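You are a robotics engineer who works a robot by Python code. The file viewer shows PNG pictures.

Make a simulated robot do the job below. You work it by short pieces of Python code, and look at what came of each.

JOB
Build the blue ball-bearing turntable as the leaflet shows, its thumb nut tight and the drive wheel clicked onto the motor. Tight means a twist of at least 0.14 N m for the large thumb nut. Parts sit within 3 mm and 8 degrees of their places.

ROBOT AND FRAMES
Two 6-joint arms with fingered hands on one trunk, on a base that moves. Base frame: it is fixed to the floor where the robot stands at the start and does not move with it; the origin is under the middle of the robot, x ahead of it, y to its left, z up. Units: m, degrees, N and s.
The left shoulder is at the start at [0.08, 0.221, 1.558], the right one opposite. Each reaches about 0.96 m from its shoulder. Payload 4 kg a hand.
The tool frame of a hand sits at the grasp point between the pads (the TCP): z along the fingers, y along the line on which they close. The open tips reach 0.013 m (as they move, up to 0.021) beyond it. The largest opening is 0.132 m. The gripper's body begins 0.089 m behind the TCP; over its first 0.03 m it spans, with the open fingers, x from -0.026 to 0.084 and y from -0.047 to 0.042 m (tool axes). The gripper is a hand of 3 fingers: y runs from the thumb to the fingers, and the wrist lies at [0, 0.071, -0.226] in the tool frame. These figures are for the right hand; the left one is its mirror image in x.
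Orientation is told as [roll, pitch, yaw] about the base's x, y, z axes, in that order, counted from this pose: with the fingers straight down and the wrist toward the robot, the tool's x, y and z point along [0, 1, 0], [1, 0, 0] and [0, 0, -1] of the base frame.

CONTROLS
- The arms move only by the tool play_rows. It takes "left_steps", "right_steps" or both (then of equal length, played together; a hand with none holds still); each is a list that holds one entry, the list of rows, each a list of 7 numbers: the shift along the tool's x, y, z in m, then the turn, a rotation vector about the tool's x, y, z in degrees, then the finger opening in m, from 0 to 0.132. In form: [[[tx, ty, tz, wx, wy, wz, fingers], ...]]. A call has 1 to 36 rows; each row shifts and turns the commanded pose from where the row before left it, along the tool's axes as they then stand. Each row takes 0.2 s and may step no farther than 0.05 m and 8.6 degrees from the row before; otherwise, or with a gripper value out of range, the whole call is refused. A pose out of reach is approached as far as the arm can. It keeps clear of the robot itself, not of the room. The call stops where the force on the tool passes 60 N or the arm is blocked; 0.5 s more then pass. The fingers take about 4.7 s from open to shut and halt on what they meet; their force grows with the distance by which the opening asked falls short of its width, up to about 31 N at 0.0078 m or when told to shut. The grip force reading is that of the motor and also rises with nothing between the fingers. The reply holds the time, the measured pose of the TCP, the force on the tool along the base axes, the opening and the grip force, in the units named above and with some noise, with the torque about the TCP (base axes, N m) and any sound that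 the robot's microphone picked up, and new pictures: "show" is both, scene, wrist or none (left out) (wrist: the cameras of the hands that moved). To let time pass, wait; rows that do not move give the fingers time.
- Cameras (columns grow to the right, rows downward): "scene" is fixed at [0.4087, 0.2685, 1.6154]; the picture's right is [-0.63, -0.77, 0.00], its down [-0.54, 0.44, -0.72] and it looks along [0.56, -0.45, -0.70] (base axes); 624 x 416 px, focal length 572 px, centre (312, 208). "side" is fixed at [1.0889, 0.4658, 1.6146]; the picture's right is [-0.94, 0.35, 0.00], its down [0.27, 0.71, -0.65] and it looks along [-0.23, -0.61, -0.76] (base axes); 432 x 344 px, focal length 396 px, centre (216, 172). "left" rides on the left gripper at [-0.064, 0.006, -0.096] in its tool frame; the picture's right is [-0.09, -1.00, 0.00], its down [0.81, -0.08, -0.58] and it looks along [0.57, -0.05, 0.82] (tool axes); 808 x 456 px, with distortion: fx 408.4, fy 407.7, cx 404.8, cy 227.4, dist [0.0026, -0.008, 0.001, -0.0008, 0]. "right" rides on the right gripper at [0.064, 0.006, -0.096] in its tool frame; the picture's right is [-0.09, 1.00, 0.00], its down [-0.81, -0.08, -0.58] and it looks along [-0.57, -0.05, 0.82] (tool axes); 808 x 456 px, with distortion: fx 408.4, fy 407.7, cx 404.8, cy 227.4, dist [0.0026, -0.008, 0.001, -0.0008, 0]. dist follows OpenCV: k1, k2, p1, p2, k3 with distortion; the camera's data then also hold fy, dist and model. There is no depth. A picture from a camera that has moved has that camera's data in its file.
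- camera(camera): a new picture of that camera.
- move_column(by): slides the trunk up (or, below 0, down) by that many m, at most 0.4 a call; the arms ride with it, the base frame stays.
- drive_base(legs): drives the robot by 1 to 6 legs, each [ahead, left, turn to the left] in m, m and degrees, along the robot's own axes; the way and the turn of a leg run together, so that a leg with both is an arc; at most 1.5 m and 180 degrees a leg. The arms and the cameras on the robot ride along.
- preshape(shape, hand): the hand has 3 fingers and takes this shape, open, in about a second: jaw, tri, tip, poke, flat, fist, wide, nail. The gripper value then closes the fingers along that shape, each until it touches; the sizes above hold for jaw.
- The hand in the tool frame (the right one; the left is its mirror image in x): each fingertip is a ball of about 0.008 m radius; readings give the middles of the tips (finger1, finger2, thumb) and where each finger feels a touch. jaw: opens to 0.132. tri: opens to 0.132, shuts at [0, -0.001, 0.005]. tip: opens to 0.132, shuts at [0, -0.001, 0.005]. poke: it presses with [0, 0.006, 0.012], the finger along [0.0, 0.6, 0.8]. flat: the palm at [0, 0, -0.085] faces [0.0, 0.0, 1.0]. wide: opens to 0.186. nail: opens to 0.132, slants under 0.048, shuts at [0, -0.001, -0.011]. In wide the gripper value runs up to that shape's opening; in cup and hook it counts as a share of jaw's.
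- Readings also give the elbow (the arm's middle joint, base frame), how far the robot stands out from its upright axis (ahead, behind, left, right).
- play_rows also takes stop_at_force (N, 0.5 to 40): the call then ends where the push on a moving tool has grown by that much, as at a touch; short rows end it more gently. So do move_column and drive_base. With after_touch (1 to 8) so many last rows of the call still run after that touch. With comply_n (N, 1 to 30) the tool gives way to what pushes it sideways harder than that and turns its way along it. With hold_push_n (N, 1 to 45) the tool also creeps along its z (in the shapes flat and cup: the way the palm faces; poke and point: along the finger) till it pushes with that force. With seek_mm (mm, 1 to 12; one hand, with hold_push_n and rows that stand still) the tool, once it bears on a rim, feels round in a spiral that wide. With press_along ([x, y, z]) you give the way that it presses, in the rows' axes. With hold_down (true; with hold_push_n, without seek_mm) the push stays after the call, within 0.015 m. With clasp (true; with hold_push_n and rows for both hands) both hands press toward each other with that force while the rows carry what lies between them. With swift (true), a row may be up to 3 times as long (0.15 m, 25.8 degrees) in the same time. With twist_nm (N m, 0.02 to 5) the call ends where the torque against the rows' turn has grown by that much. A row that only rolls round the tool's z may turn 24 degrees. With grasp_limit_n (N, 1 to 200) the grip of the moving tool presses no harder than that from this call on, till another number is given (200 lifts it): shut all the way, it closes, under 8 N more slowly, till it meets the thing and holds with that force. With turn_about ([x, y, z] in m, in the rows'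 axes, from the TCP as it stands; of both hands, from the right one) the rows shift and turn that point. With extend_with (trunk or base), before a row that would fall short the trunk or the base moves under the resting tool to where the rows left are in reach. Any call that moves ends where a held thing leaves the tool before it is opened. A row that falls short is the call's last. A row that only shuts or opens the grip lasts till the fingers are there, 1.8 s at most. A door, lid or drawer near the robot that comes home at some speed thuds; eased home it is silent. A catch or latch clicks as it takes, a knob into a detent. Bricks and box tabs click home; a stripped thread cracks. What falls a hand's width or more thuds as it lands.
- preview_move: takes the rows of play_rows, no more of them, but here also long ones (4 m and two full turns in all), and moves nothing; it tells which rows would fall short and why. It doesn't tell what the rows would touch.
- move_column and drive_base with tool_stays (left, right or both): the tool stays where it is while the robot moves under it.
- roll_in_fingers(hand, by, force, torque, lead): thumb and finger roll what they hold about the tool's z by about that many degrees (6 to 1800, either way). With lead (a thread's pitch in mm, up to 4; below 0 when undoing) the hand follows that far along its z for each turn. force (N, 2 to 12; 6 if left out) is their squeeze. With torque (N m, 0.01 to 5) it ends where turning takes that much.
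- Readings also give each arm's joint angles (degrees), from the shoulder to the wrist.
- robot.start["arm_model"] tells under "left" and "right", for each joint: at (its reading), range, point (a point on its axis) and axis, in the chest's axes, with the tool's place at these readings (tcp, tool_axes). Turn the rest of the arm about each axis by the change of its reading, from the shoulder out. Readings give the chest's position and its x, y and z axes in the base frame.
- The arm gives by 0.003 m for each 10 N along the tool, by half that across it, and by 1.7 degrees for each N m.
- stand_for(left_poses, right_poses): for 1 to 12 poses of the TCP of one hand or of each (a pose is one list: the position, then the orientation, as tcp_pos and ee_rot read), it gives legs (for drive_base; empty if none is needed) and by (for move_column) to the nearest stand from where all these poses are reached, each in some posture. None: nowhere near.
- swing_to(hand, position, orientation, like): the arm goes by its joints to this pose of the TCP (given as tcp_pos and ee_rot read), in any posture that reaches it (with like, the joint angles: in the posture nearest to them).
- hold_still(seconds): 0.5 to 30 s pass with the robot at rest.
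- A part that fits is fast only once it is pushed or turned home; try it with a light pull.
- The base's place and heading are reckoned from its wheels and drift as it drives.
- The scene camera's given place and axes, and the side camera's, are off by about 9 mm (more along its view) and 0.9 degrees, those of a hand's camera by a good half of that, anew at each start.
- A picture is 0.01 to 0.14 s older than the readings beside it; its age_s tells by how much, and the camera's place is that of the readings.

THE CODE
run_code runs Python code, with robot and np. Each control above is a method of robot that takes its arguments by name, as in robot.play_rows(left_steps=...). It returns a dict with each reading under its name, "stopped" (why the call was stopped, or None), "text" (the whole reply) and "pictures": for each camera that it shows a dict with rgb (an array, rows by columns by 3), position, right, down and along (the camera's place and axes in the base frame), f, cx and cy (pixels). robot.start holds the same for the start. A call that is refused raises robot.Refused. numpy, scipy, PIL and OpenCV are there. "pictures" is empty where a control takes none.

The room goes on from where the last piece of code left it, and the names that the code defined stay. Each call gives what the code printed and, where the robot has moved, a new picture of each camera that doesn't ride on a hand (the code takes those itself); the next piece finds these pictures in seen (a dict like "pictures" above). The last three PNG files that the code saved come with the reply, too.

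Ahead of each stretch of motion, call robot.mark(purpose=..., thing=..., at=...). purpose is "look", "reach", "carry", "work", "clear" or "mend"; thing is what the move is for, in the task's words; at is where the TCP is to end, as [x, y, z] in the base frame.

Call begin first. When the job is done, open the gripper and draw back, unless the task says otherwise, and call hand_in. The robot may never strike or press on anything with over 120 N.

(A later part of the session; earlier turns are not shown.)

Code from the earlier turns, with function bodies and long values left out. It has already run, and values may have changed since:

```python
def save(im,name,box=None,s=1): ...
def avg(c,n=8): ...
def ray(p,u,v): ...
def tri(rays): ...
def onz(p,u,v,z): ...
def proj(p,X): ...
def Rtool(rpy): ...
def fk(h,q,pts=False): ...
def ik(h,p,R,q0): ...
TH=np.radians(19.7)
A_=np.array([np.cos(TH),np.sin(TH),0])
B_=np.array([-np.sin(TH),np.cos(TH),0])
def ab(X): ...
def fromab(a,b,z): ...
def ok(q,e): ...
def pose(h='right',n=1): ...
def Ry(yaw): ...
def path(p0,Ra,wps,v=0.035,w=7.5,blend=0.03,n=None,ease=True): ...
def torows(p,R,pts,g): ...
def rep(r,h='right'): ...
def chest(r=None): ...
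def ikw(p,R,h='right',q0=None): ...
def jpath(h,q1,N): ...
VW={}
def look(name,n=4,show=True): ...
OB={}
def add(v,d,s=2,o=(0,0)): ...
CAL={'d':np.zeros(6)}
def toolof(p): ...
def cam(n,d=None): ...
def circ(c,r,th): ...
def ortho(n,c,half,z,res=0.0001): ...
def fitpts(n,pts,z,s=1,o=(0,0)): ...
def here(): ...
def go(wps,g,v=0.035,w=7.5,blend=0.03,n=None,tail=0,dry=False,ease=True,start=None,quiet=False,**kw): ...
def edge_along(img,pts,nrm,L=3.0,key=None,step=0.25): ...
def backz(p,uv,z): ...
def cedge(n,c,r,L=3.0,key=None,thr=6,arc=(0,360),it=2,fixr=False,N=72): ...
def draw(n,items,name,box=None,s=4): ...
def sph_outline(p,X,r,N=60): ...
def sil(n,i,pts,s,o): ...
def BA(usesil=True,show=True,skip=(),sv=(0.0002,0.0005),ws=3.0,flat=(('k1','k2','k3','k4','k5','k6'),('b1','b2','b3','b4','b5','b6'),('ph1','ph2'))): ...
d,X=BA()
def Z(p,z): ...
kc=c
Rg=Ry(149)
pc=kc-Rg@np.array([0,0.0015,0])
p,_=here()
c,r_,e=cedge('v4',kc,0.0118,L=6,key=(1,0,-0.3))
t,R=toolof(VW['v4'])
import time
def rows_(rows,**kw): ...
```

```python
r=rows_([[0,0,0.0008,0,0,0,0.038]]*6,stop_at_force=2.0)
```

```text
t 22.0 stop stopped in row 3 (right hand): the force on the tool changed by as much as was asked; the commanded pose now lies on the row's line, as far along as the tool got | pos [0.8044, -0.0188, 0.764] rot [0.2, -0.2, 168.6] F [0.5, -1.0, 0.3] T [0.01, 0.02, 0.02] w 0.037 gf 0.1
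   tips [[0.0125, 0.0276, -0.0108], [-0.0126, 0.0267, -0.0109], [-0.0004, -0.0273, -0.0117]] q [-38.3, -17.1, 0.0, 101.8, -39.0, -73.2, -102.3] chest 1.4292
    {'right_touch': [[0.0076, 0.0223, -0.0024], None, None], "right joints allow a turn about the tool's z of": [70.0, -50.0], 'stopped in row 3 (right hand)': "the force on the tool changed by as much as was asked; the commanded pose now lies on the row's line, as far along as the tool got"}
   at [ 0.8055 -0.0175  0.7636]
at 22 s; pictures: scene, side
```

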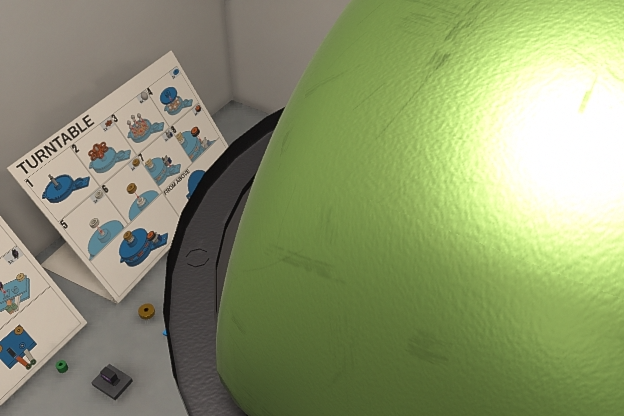

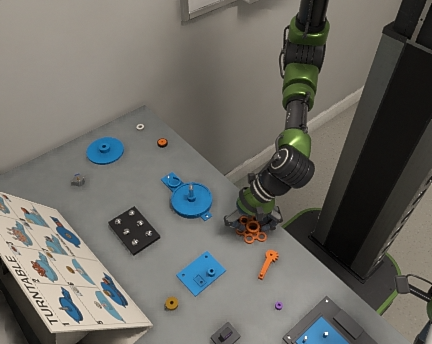

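```python
r=rows_([[0,0,0,0,0,0,0.0]],grasp_limit_n=8)
v=look('v6')
```

```text
t 23.3 stop None | pos [0.8045, -0.0188, 0.7644] rot [0.0, 0.0, 168.6] F [0.9, -0.1, 1.1] T [-0.01, -0.03, 0.0] w 0.0287 gf 5.9
   tips [[0.0114, 0.0233, -0.0114], [-0.0126, 0.0229, -0.0105], [0.0005, -0.0234, -0.0124]] q [-38.4, -17.1, 0.0, 101.9, -39.1, -73.2, -102.2] chest 1.4293
    {'left_mean force': [-0.3, -0.18, -0.15], 'right_mean force': [0.23, -0.2, 0.68], 'right_touch': [[0.0082, 0.0183, -0.01], [-0.0086, 0.0165, -0.0103], [-0.0013, -0.0236, -0.0026]], "right joints allow a turn about the tool's z of": [70.0, -50.0]}
   at [ 0.8055 -0.0174  0.764 ]
at 23 s; pictures: scene, side, v6.png
```

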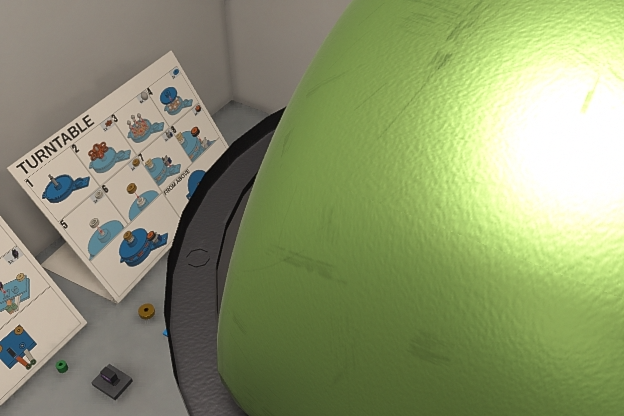

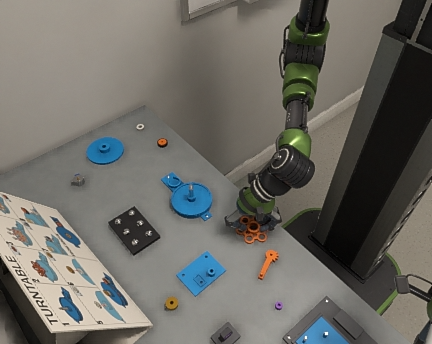

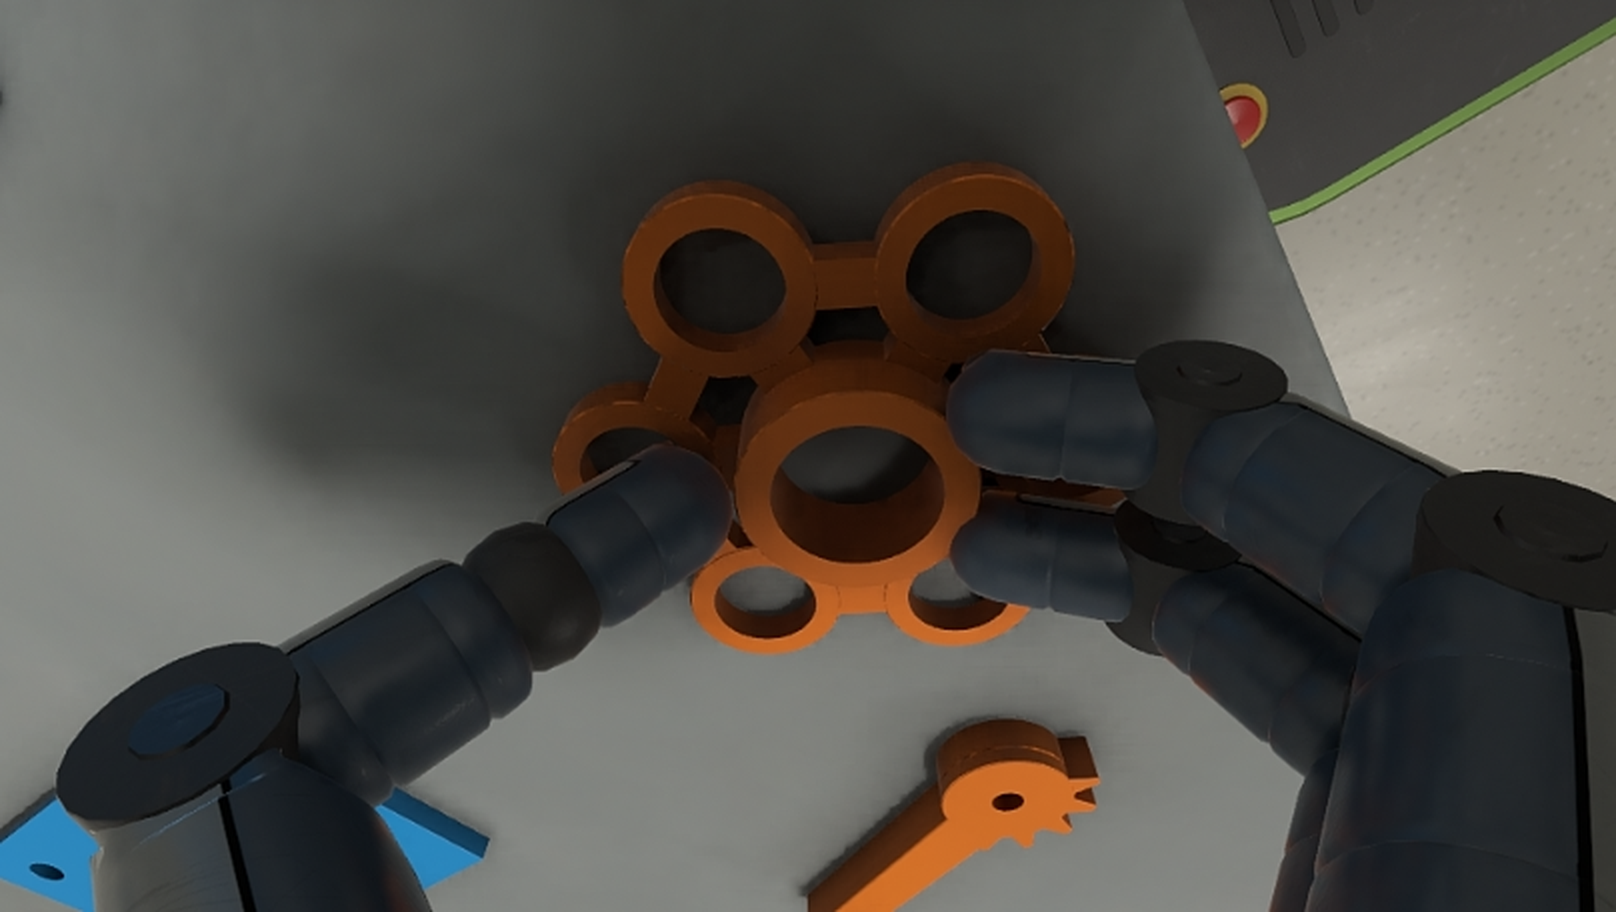

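```python
post=X['post'].copy()
robot.mark(purpose='carry',thing='orange ball cage',at=list(Z(post,0.785)))
r=rows_([[0,0,-0.004,0,0,0,0],[0,0,-0.008,0,0,0,0],[0,0,-0.01,0,0,0,0],[0,0,-0.008,0,0,0,0]])
v=look('v7')
```

```text
t 24.6 stop None | pos [0.8048, -0.0177, 0.7921] rot [-0.1, -0.1, 168.7] F [-1.1, -1.1, -0.7] T [-0.01, -0.01, 0.0] w 0.029 gf 5.5
   tips [[0.0114, 0.0233, -0.0114], [-0.0126, 0.0229, -0.0105], [0.0005, -0.0234, -0.0124]] q [-38.4, -17.7, 0.0, 107.3, -38.2, -77.0, -105.4] chest 1.4293
    {'right_touch': [[0.0092, 0.0188, -0.0094], [-0.0093, 0.0172, -0.0099], [-0.0013, -0.0231, -0.0016]], "right joints allow a turn about the tool's z of": [60.0, -50.0]}
   at [ 0.8059 -0.0161  0.7946]
at 25 s; pictures: scene, side, v7.png
```

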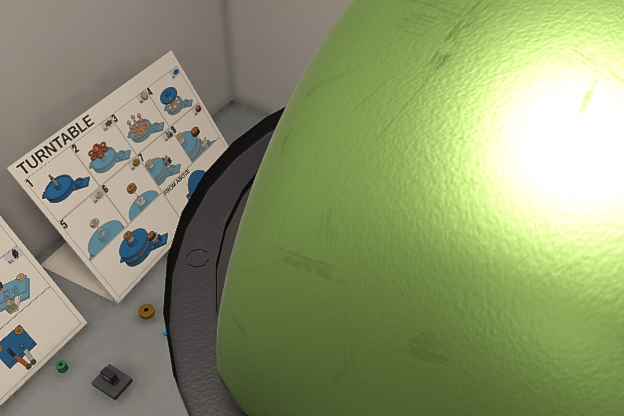

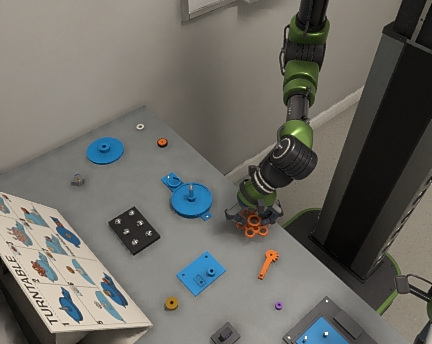

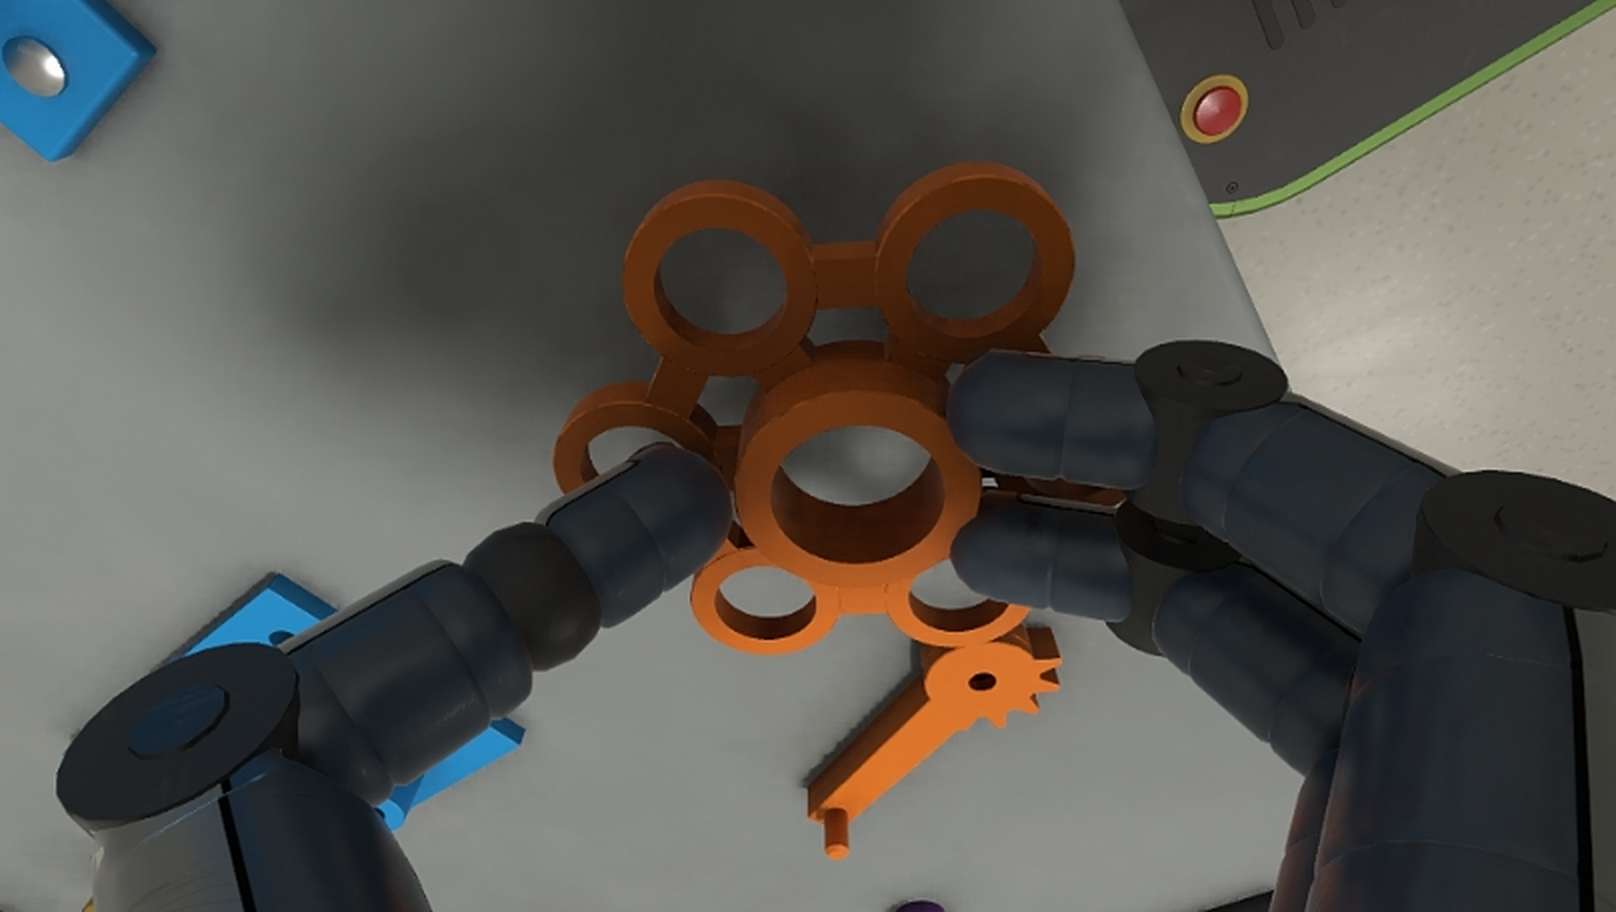

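```python
t,R=toolof(VW['v7'])
for zt in (-0.010,-0.011,-0.012):
    c,r_,e=cedge('v7',t+R@np.array([0,0.003,zt]),0.0118,L=6,key=(1,0,-0.3));print(R.T@(c-t),r_,len(e))
c,r_,e=cedge('v7',t+R@np.array([0,0.003,-0.011]),0.0118,L=6,key=(1,0,-0.3));hold=R.T@(c-t)
add('v7',{'screwB':(34,66),'pc4':(523,745),'pc1':(272,587),'lev':(982,681)});add('v5',{'pc4':(483,861),'ph3':(43,874),'lev':(1008,803)});add('v4',{'pc4':(501,805),'lev':(995,745)})
Rg=Ry(149);pp=post-Rg@hold
p,_=here()
r=go([(Z(0.6*p+0.4*pp,0.862),Rg),(Z(pp,0.860),Rg)],0.0,v=0.03,blend=0.05)
v=look('v8')
```

```text
[-0.0015  0.0028 -0.01  ] 0.012117590621764564 63
[-0.0007  0.0028 -0.011 ] 0.011981629378934369 63
[ 0.      0.0027 -0.012 ] 0.01184295675658426 63
t 26.8 stop None | pos [0.9227, -0.1621, 0.8582] rot [-0.2, 0.3, 169.1] F [-0.5, 0.3, -0.4] T [-0.05, -0.02, 0.02] w 0.0292 gf 6.5
   tips [[0.0119, 0.0226, -0.0107], [-0.0126, 0.0229, -0.0105], [0.0005, -0.0234, -0.0124]] q [2.2, -17.6, 0.0, 118.0, -20.0, -65.0, -148.4] chest 1.4293
    {'right_touch': [[0.0092, 0.0167, -0.0079], [-0.0088, 0.0173, -0.0099], [-0.0026, -0.023, -0.0022]], "right joints allow a turn about the tool's z of": [80.0, -10.0]}
   rows 9 at [ 0.9234 -0.1588  0.8583] err mm [-0.9 -0.8 -1.7] deg [-0.04 -0.34  0.28]
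at 27 s; pictures: scene, side, v8.png
```

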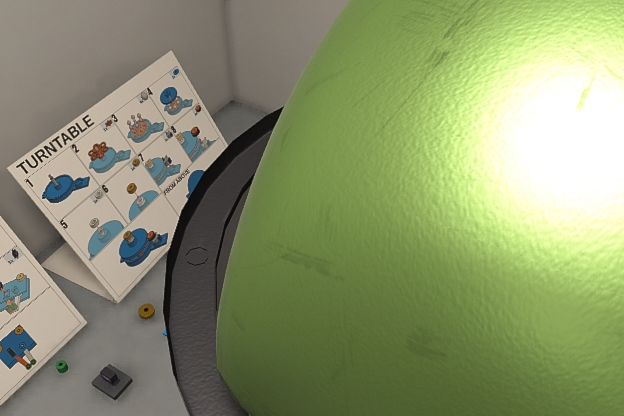

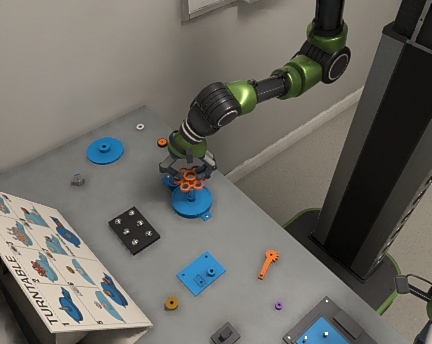

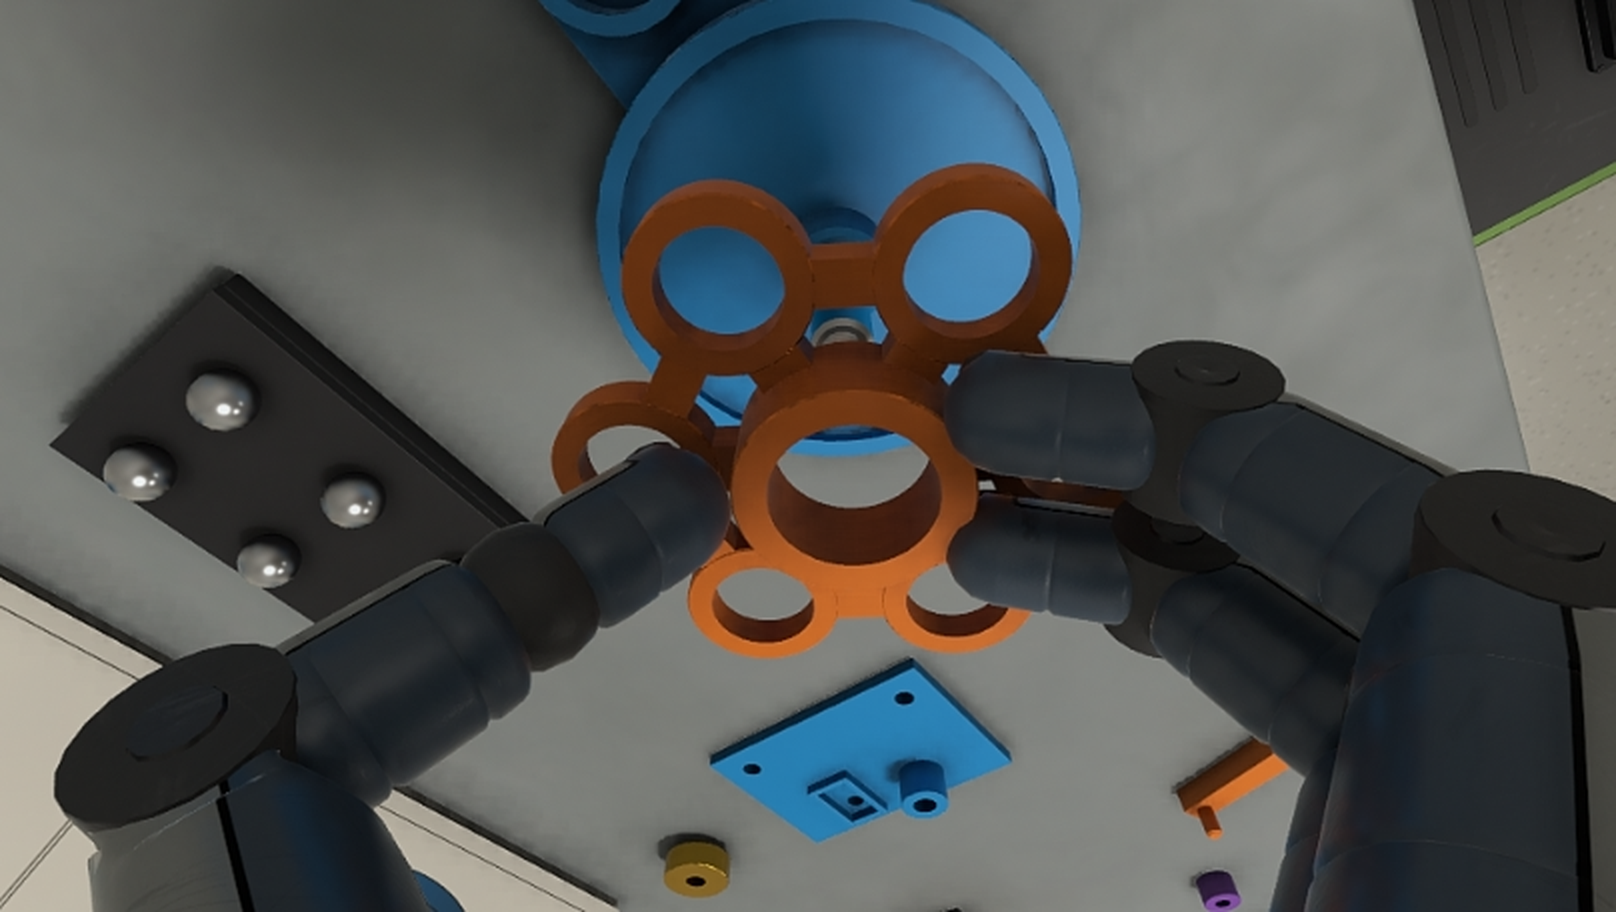

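```python
add('v8',{'b1':(138,473),'b2':(221,401),'b3':(266,561),'b4':(351,500),'ph1':(904,698),'ph2':(752,769),'pc1':(912,667),'pc2':(711,766),'pc3':(818,842),'pc4':(1011,763),'boss':(925,804),'nut':(696,881),'tray3':(50,445)})
add('v0',{'tray3':(513,346)})
d,X=BA(sv=(0.0005,0.0012));CAL['d']=d
for k in ['post','b1','b6','k1','nut','screwB','tray1','tray2','tray3','ph1']: print(k,X[k])
for zz in (0.780,0.784,0.788):
    for n in ['v0','v1','v8']:
        c,r_,e=cedge(n,Z(X['post'],zz),0.052,L=4,key=(1,0,-1),thr=10,N=120);print(zz,n,c,round(r_,4),len(e))
```

```text
d [ 4.8224 -3.8632 -3.131   0.3721  3.3628 -0.4861  8.3205  9.2764] sd [0.6836 0.4638 0.8033 2.7927 2.2068 2.4774 0.2995 0.3205]
v0 (0.22, [], array([ 0.15,  0.73,  0.24, -0.02,  0.35, -0.2 ]))
v1 (0.18, [], array([-0.56, -0.75, -0.14,  0.24, -0.16, -0.57]))
v2 (0.19, [], array([ 0.3 , -0.12, -0.27,  0.38, -0.19,  0.84]))
v3 (0.17, [], array([-0.45, -0.41, -0.29, -0.61, -0.35,  0.16]))
v4 (0.11, [], array([-0.06,  0.76, -0.21, -0.25,  0.56, -0.49]))
v5 (0.1, [], array([-0.32, -0.05,  0.03, -0.11,  0.1 , -0.01]))
v7 (0.17, [], array([ 0.58, -0.06,  0.99,  1.17, -0.04,  0.57]))
v8 (0.34, [], array([ 0.29,  0.14, -0.09, -0.69, -0.09, -0.16]))
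('v2', 0) [-2.7 -1.4 -0.2  1.2  3.4]
('v2', 1) [-0.3  0.1  1.   0.5  0.3]
('v2', 2) [ 0.8  0.4 -0.2  0.   0.2 -0.1  0.3]
('v1', 2) [0.7 0.7 0.5 0.8 0.8]
('v1', 0) [ 0.1 -0.1 -0.5 -0.4]
('v1', 1) [0.5 1.7 1.6 1.4]
post [ 0.9224 -0.1568  0.837 ]
b1 [ 1.1215 -0.15    0.7784]
b6 [ 1.0572 -0.0874  0.7784]
k1 [ 0.8321 -0.0211  0.7672]
nut [1.0542 0.1015 0.7746]
screwB [ 0.901  -0.0953  0.7663]
tray1 [ 1.032  -0.0745  0.7688]
tray2 [ 1.1063 -0.0486  0.7722]
tray3 [ 1.1474 -0.1616  0.7707]
ph1 [0.9431 0.0175 0.7654]
0.78 v0 [ 0.9227 -0.156   0.78  ] 0.0547 52
0.78 v1 [ 0.9216 -0.1555  0.78  ] 0.0539 54
0.78 v8 [ 0.922  -0.1561  0.78  ] 0.0541 71
0.784 v0 [ 0.9227 -0.1563  0.784 ] 0.0541 53
0.784 v1 [ 0.9211 -0.1562  0.784 ] 0.0533 63
0.784 v8 [ 0.9214 -0.1576  0.784 ] 0.0531 74
0.788 v0 [ 0.9227 -0.1568  0.788 ] 0.0534 54
0.788 v1 [ 0.921 -0.157  0.788] 0.0523 63
0.788 v8 [ 0.9211 -0.1591  0.788 ] 0.0519 72
at 27 s; pictures: none, as the robot has not moved
```

```python
t,R=toolof(VW['v8'])
c,r_,e=cedge('v8',t+R@np.array([0,0.003,-0.011]),0.0118,L=6,key=(1,0,-0.3));hold=R.T@(c-t);print(hold,r_)
post=np.array([0.9221,-0.1560,0.837]);pp=post-Rg@hold
r=go([(Z(pp,0.84),Rg),(Z(pp,0.803),Rg)],0.0,v=0.018)
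v=look('v9')
t,R=toolof(VW['v9'])
for zz in (0.776,0.779,0.782):
    c,r_,e=cedge('v9',Z(post,zz),0.0545,L=5,key=(1,0,-1),thr=10,N=180);print(zz,c,round(r_,4),len(e),R.T@(c-t))
draw('v9',[(c,r_),e,(post,0.003)],'a.png',(230,40,630,360),4)
```

```text
[-0.001   0.0023 -0.011 ] 0.012124253209399005
t 28.2 stop None | pos [0.9273, -0.1578, 0.8024] rot [-0.2, -0.1, 168.6] F [-0.7, 0.5, -0.7] T [0.01, -0.06, -0.02] w 0.0292 gf 6.3
   tips [[0.0119, 0.0226, -0.0107], [-0.0126, 0.0229, -0.0105], [0.0005, -0.0234, -0.0124]] q [2.0, -16.7, 0.0, 108.1, -21.8, -57.1, -144.1] chest 1.4293
    {'right_touch': [[0.009, 0.0172, -0.0092], [-0.0085, 0.0169, -0.01], [-0.0023, -0.0227, -0.002]], "right joints allow a turn about the tool's z of": [90.0, -10.0]}
   rows 5 at [ 0.9266 -0.1564  0.8038] err mm [2.4 1.  0.8] deg [ 0.38  0.04 -0.11]
0.776 [ 0.9224 -0.1539  0.776 ] 0.0563 84 [-0.0015  0.0045  0.0278]
0.779 [ 0.9222 -0.1555  0.779 ] 0.055 83 [0.0001 0.0045 0.0248]
0.782 [ 0.9219 -0.1572  0.782 ] 0.0536 83 [0.0018 0.0044 0.0218]
at 28 s; pictures: scene, side, v9.png, a.png
```

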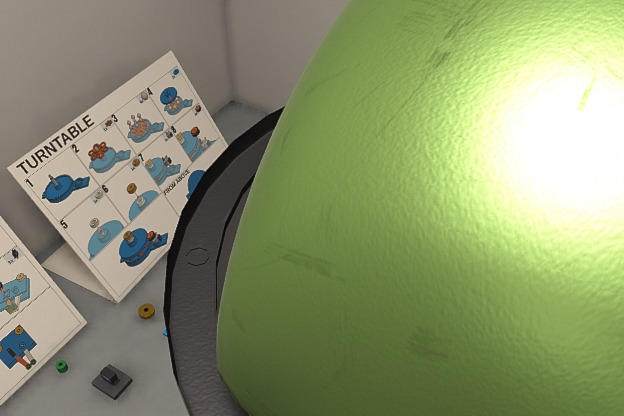

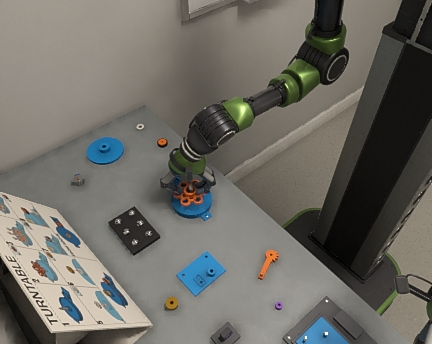

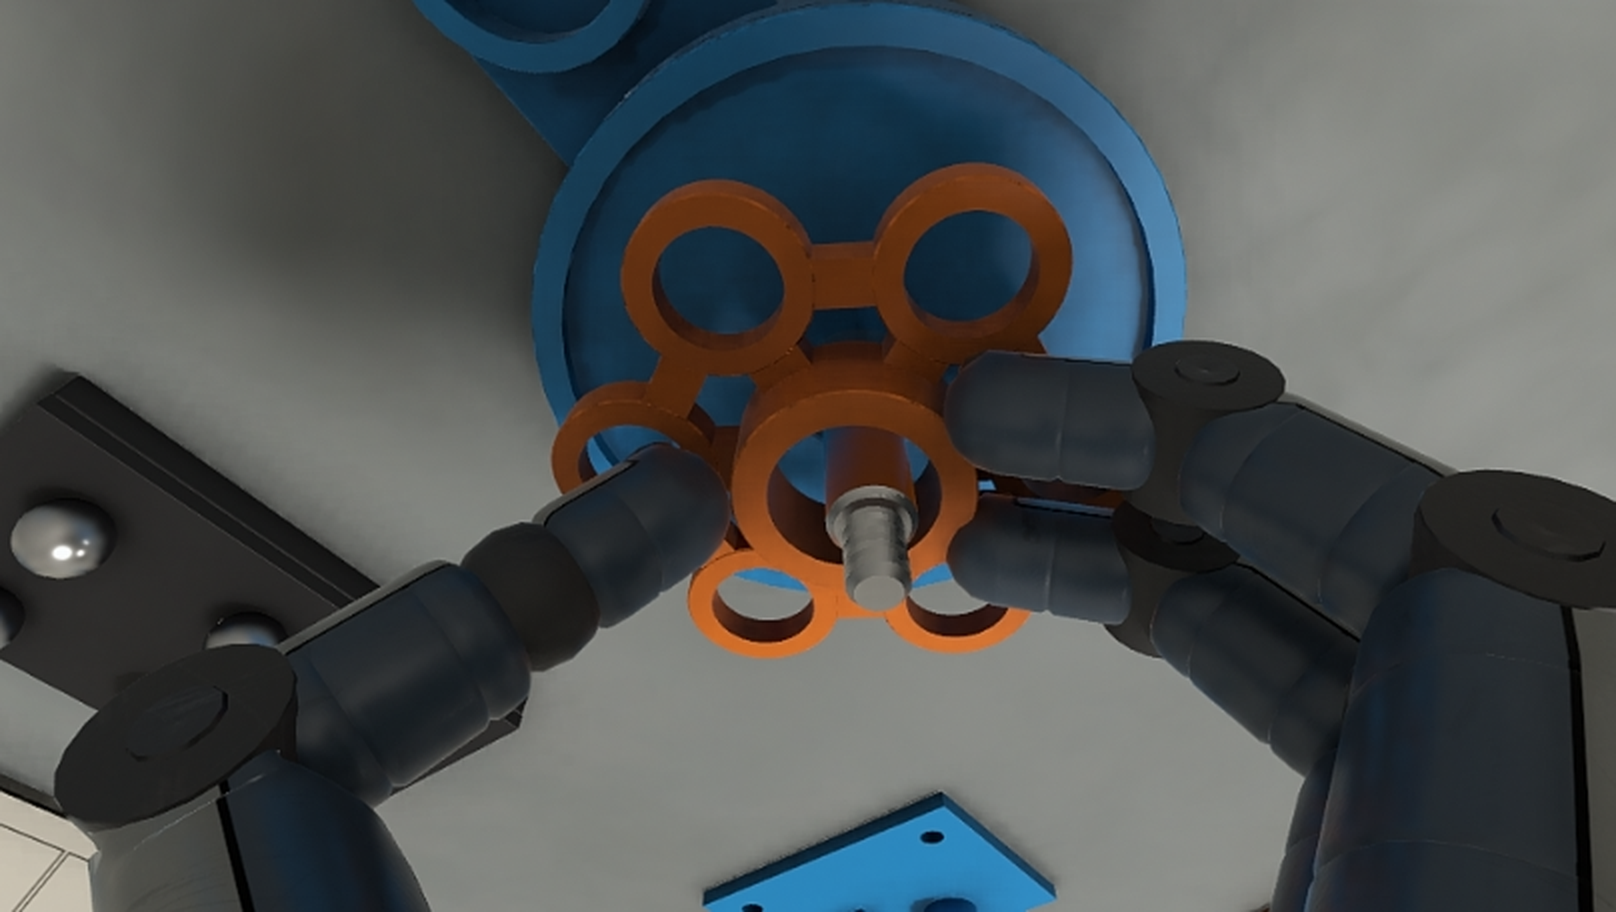

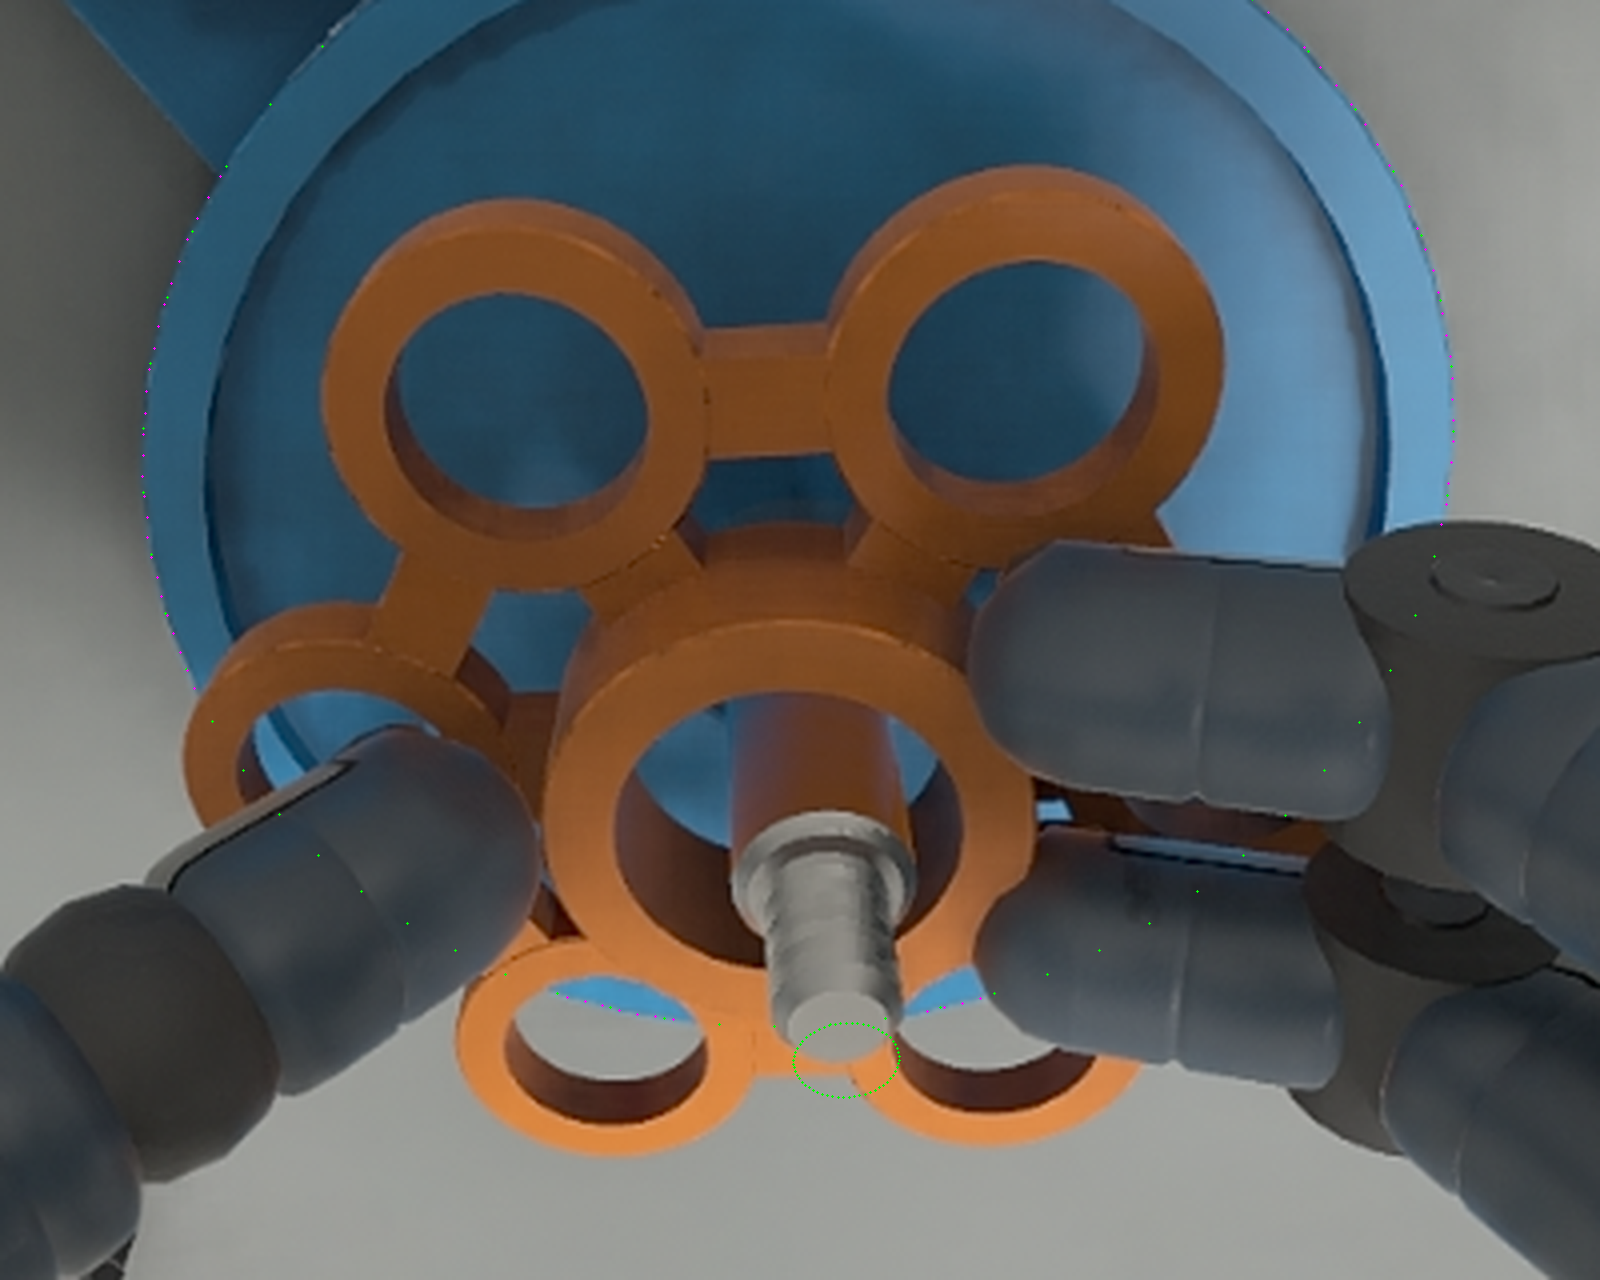

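```python
r=rows_([[0.0003,0.0016,0.004,0,0,0,0],[0.0001,0.0006,0.005,0,0,0,0]]+[[0,0,0.004,0,0,0,0]]*4+[[0,0,0.0015,0,0,0,0]]*6,stop_at_force=2.5)
v=look('v10')
```

```text
t 30.4 stop stopped in row 9 (right hand): the force on the tool changed by as much as was asked; the commanded pose now lies on the row's line, as far along as the tool got | pos [0.9236, -0.1585, 0.7794] rot [-0.2, -0.1, 168.6] F [1.6, -1.0, 0.4] T [0.0, -0.03, 0.0] w 0.0287 gf 8.5
   tips [[0.0119, 0.0226, -0.0107], [-0.0128, 0.0219, -0.011], [0.0005, -0.0234, -0.0124]] q [1.9, -16.7, 0.0, 104.1, -23.1, -53.4, -142.0] chest 1.4271
    {'right_touch': [[0.0083, 0.0178, -0.0078], [-0.0083, 0.0168, -0.011], [-0.0008, -0.0225, -0.0018]], "right joints allow a turn about the tool's z of": [100.0, -20.0], 'stopped in row 9 (right hand)': "the force on the tool changed by as much as was asked; the commanded pose now lies on the row's line, as far along as the tool got"}
   at [ 0.9242 -0.157   0.7796]
at 30 s; pictures: scene, side, v10.png
```

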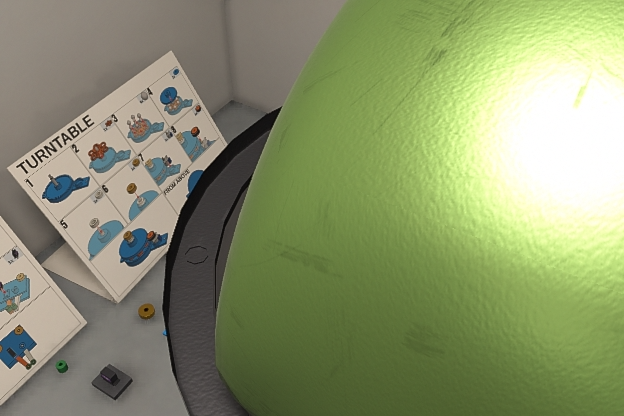

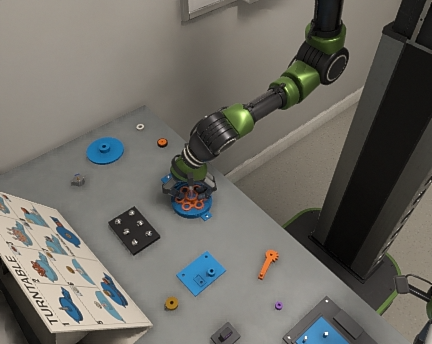

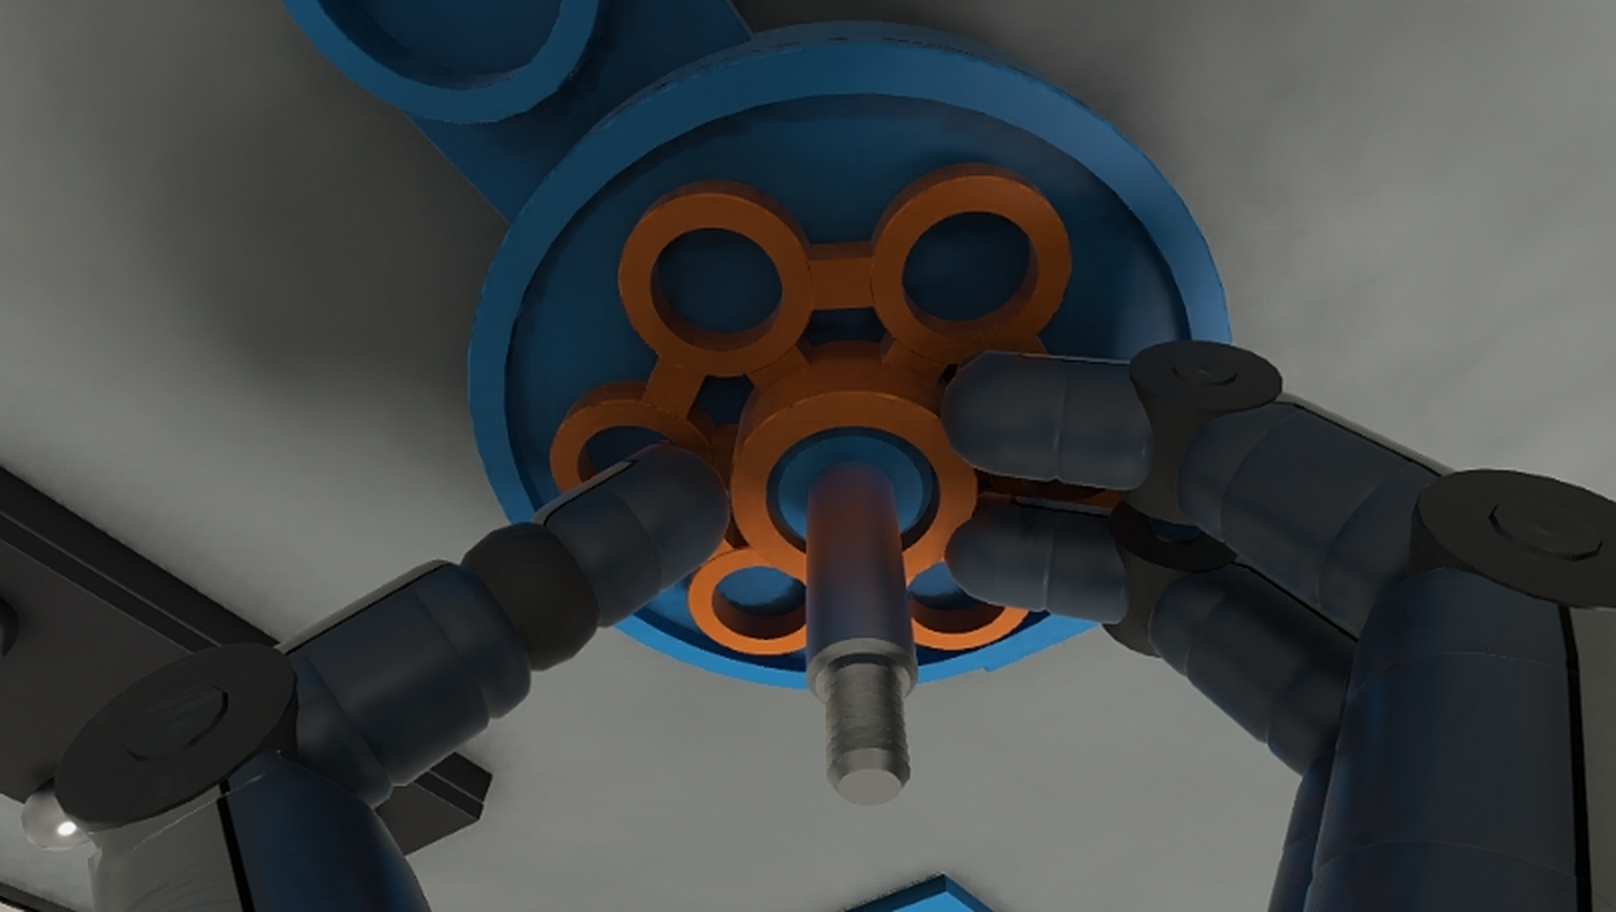

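```python
def on_toolx(n,u,v,x):
    t,R=toolof(VW[n]);o,d=ray(cam(n),u,v);o=R.T@(o-t);d=R.T@d;return o+d*(x-o[0])/d[0]
print(on_toolx('v10',1205/2,370/2,0.0235),on_toolx('v10',1545/2,525/2,0.027),on_toolx('v10',528/2,595/2,0),on_toolx('v10',178/2,720/2,0.016),VW['v10']['tips'])
for zz in (0.779,0.781,0.783):
  for n in ['v8','v9','v10']:
    c,r_,e=cedge(n,Z(post,zz),0.0545,L=7,key=(1,0,-1),thr=10,N=180);print(zz,n,c,round(r_,4),len(e))
add('v9',{'post':(838,1027)},4,(230,40));add('v10',{'post':(869,787)})
print(tri([ray(cam(v),*uv) for v,uv in OB['post'].items()]))
t,R=toolof(VW['v10'])
for uv in [(716,288),(969,273)]:
    k,rk,e=cedge('v10',onz(cam('v10'),uv[0]/2,uv[1]/2,0.783),0.0085,L=4,key=(1,0,-0.3));print(k,rk,np.linalg.norm((k-post)[:2]),np.degrees(np.arctan2(*(k-post)[1::-1])-TH))
```

```text
[ 0.0235  0.0397 -0.0243] [ 0.027   0.051  -0.0548] [ 0.     -0.0388 -0.0264] [ 0.016  -0.0559 -0.0556] [[ 0.0119  0.0226 -0.0107]
 [-0.0128  0.0219 -0.011 ]
 [ 0.0005 -0.0234 -0.0124]]
0.779 v8 [ 0.9218 -0.1557  0.779 ] 0.0546 110
0.779 v9 [ 0.9222 -0.1555  0.779 ] 0.055 83
0.779 v10 [ 0.9226 -0.1557  0.779 ] 0.0549 88
0.781 v8 [ 0.9216 -0.1565  0.781 ] 0.054 110
0.781 v9 [ 0.922  -0.1566  0.781 ] 0.0541 83
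0.781 v10 [ 0.9223 -0.1571  0.781 ] 0.0538 88
0.783 v8 [ 0.9215 -0.1573  0.783 ] 0.0534 110
0.783 v9 [ 0.9218 -0.1577  0.783 ] 0.0532 83
0.783 v10 [ 0.922  -0.1585  0.783 ] 0.0527 88
(array([ 0.9225, -0.1564,  0.8345]), [0.001013784342368747, 0.0011182631146778657, 0.00018344894993752234, 0.0002865268008454158])
[ 0.9315 -0.1868  0.783 ] 0.008298119960783883 0.03224914964981973 -92.72152578280838
[ 0.9007 -0.1797  0.783 ] 0.008401327842536983 0.031947320185458074 -151.7416692038285
at 30 s; pictures: none, as the robot has not moved
```

```python
import itertools
def handpts(op):
    # mm, relative to ball centre; x,y tool, h up from tip centre
    S_=[]
    for x in (12.2,-12.2):
        y0=10.4+op
        for t in np.linspace(0,1,8): S_.append((x,y0+17*t,13.6*t,8.2))
        S_.append((x,y0+17,13.6,11.5))
        for t in np.linspace(0,1,8): S_.append((x,y0+17+14*t,13.6+30*t,12+2*t))
        for dx in (-4.5,0,4.5): S_.append((x+dx,y0-5.3,-8.0,0.6))
    y0=-17-op
    for t in np.linspace(0,1,8): S_.append((0,y0-15.4*t,1+14*t,9.3))
    for t in np.linspace(0,1,8): S_.append((0,y0-15.4-19*t,15+29*t,12+3*t))
    for dx in (-4.5,0,4.5): S_.append((dx,y0+5,-8.0,0.6))
    return np.array(S_)
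HP=np.vstack([handpts(0),handpts(2),handpts(4)])
def minh(psi,yaw,placed,mg=1.0):
    ey=np.array([np.cos(np.radians(yaw)),np.sin(np.radians(yaw))]);ex=np.array([-ey[1],ey[0]])
    u=lambda a:32*np.array([np.cos(np.radians(a)),np.sin(np.radians(a))])
    xy=u(psi)+HP[:,:1]*ex+HP[:,1:2]*ey;rr=np.linalg.norm(xy,axis=1);h=HP[:,2];r=HP[:,3]
    need=[(4+r-h).max()]
    for R_,top in ((17,12),(6,57)):
        d=np.maximum(rr-R_-mg,0);k=d<r
        if k.any(): need.append((top+np.sqrt(r[k]**2-d[k]**2)-h[k]).max())
    for a in placed:
        d=np.maximum(np.linalg.norm(xy-u(a),axis=1)-mg,0);k=d<r+8
        if k.any(): need.append((8+np.sqrt((r[k]+8)**2-d[k]**2)-h[k]).max())
    return max(need)
PS=[28,88,148,208,268,328];YW=list(range(75,161,5))
from functools import lru_cache
@lru_cache(None)
def best(psi,placed):
    hs=np.array([minh(psi,y,placed)+0.004*abs(y-120) for y in YW]);return hs.min(),YW[hs.argmin()]
res=[]
for o in itertools.permutations(PS):
    b=[best(o[i],tuple(sorted(o[:i]))) for i in range(6)];res.append((sum(x[0]**2 for x in b),o,[(round(x[0],1),x[1]) for x in b]))
res.sort(key=lambda x:x[0])
for x in res[:4]: print(x[1],[(float(a),b) for a,b in x[2]])
for psi in PS:
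    print(psi,'alone',[int(round(minh(psi,y,()))) for y in YW])
    p=post+0.032*(np.cos(np.radians(psi))*A_+np.sin(np.radians(psi))*B_)
    for y in (70,80,155,165):
        print('    ',y,[np.round(ikw(Z(p,z),Ry(y),q0=[0,-10,0,100,-30,-80,-y])[0][5:]) for z in (0.785,0.82)])
```

```text
(148, 88, 28, 208, 268, 328) [(12.7, 85), (14.0, 145), (14.0, 85), (14.1, 150), (20.7, 150), (20.7, 85)]
(148, 88, 28, 208, 328, 268) [(12.7, 85), (14.0, 145), (14.0, 85), (14.1, 150), (20.7, 85), (20.7, 150)]
(148, 88, 28, 328, 208, 268) [(12.7, 85), (14.0, 145), (14.0, 85), (20.7, 85), (14.1, 150), (20.7, 150)]
(148, 88, 208, 28, 268, 328) [(12.7, 85), (14.0, 145), (14.1, 150), (14.0, 85), (20.7, 150), (20.7, 85)]
28 alone [19, 17, 14, 13, 13, 13, 14, 21, 21, 21, 21, 21, 21, 21, 21, 58, 61, 62]
     70 [array([-106.,  -69.]), array([-111.,  -73.])]
     80 [array([-100.,  -77.]), array([-105.,  -80.])]
     155 [array([ -54., -147.]), array([ -59., -150.])]
     165 [array([ -50., -162.]), array([ -56., -163.])]
88 alone [64, 64, 64, 64, 64, 64, 63, 61, 58, 47, 21, 20, 19, 17, 14, 13, 13, 13]
     70 [array([-108.,  -66.]), array([-113.,  -70.])]
     80 [array([-103.,  -74.]), array([-107.,  -78.])]
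     155 [array([ -55., -143.]), array([ -60., -145.])]
     165 [array([ -51., -157.]), array([ -56., -159.])]
148 alone [13, 13, 13, 13, 16, 18, 19, 21, 46, 57, 61, 62, 64, 64, 64, 64, 64, 64]
     70 [array([-107.,  -68.]), array([-112.,  -72.])]
     80 [array([-101.,  -75.]), array([-106.,  -79.])]
     155 [array([ -53., -146.]), array([ -58., -148.])]
     165 [array([ -49., -161.]), array([ -54., -163.])]
208 alone [62, 61, 59, 21, 21, 21, 21, 21, 21, 21, 21, 15, 13, 13, 13, 13, 16, 18]
     70 [array([-104.,  -73.]), array([-108.,  -76.])]
     80 [array([-98., -80.]), array([-102.,  -84.])]
     155 [array([ -50., -155.]), array([ -56., -157.])]
     165 [array([ -48., -172.]), array([ -53., -172.])]
268 alone [59, 57, 55, 55, 57, 58, 60, 61, 62, 62, 62, 62, 62, 61, 59, 21, 21, 21]
     70 [array([-102.,  -75.]), array([-106.,  -79.])]
     80 [array([-96., -82.]), array([-100.,  -86.])]
     155 [array([ -50., -159.]), array([ -56., -161.])]
     165 [array([ -49., -175.]), array([ -54., -176.])]
328 alone [21, 21, 21, 58, 61, 62, 62, 62, 62, 62, 61, 60, 59, 57, 55, 55, 57, 58]
     70 [array([-103.,  -73.]), array([-108.,  -77.])]
     80 [array([-97., -80.]), array([-102.,  -84.])]
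     155 [array([ -52., -155.]), array([ -58., -156.])]
     165 [array([ -50., -170.]), array([ -55., -171.])]
at 30 s; pictures: none, as the robot has not moved
```

```python
post=np.array([0.9225,-0.1564,0.8345])
p,R=here()
robot.mark(purpose='clear',thing='orange ball cage',at=list(Z(p,0.85)))
r=rows_([[0,0,0,0,0,0,0.038]])
Rg=Ry(148);HB=np.array([0,0.0028,0]);pb=X['b6']-Rg@HB
robot.mark(purpose='reach',thing='first steel ball',at=list(Z(pb,0.769)))
r=go([(Z(p,0.862),Rg),(Z(0.3*p+0.7*pb,0.85),Rg),(Z(pb,0.815),Rg),(Z(pb,0.795),Rg)],[0.038]*4+[0.024],v=0.028,blend=0.022)
v=look('v11')
```

```text
t 31.3 stop None | pos [0.9222, -0.1575, 0.7784] rot [-0.2, -0.1, 168.6] F [0.0, 1.0, 0.0] T [0.0, 0.0, -0.01] w 0.0371 gf 0.0
   tips [[0.0119, 0.0256, -0.0103], [-0.0118, 0.027, -0.0105], [-0.0006, -0.0274, -0.0115]] q [1.8, -16.9, 0.0, 104.2, -23.1, -53.4, -141.9] chest 1.4272
    {'left_mean force': [0.0, 0.05, 0.02], 'right_mean force': [1.05, -0.47, -0.25], "right joints allow a turn about the tool's z of": [100.0, -20.0]}
   at [ 0.922  -0.1559  0.7795]
t 34.0 stop None | pos [1.0605, -0.0888, 0.7923] rot [0.2, -0.3, 168.2] F [-0.2, 0.4, -0.2] T [0.01, 0.02, -0.01] w 0.0237 gf 0.1
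   tips [[0.0121, 0.0202, -0.0111], [-0.0111, 0.0196, -0.011], [-0.0002, -0.0207, -0.0112]] q [-1.3, 6.6, 0.0, 82.9, -24.8, -57.3, -139.3] chest 1.4272
    {"right joints allow a turn about the tool's z of": [120.0, -20.0]}
   rows 11 at [ 1.0613 -0.0881  0.7928] err mm [ 1.4 -0.1 -2.2] deg [-0.07  0.3   0.33]
at 34 s; pictures: scene, side, v11.png
```

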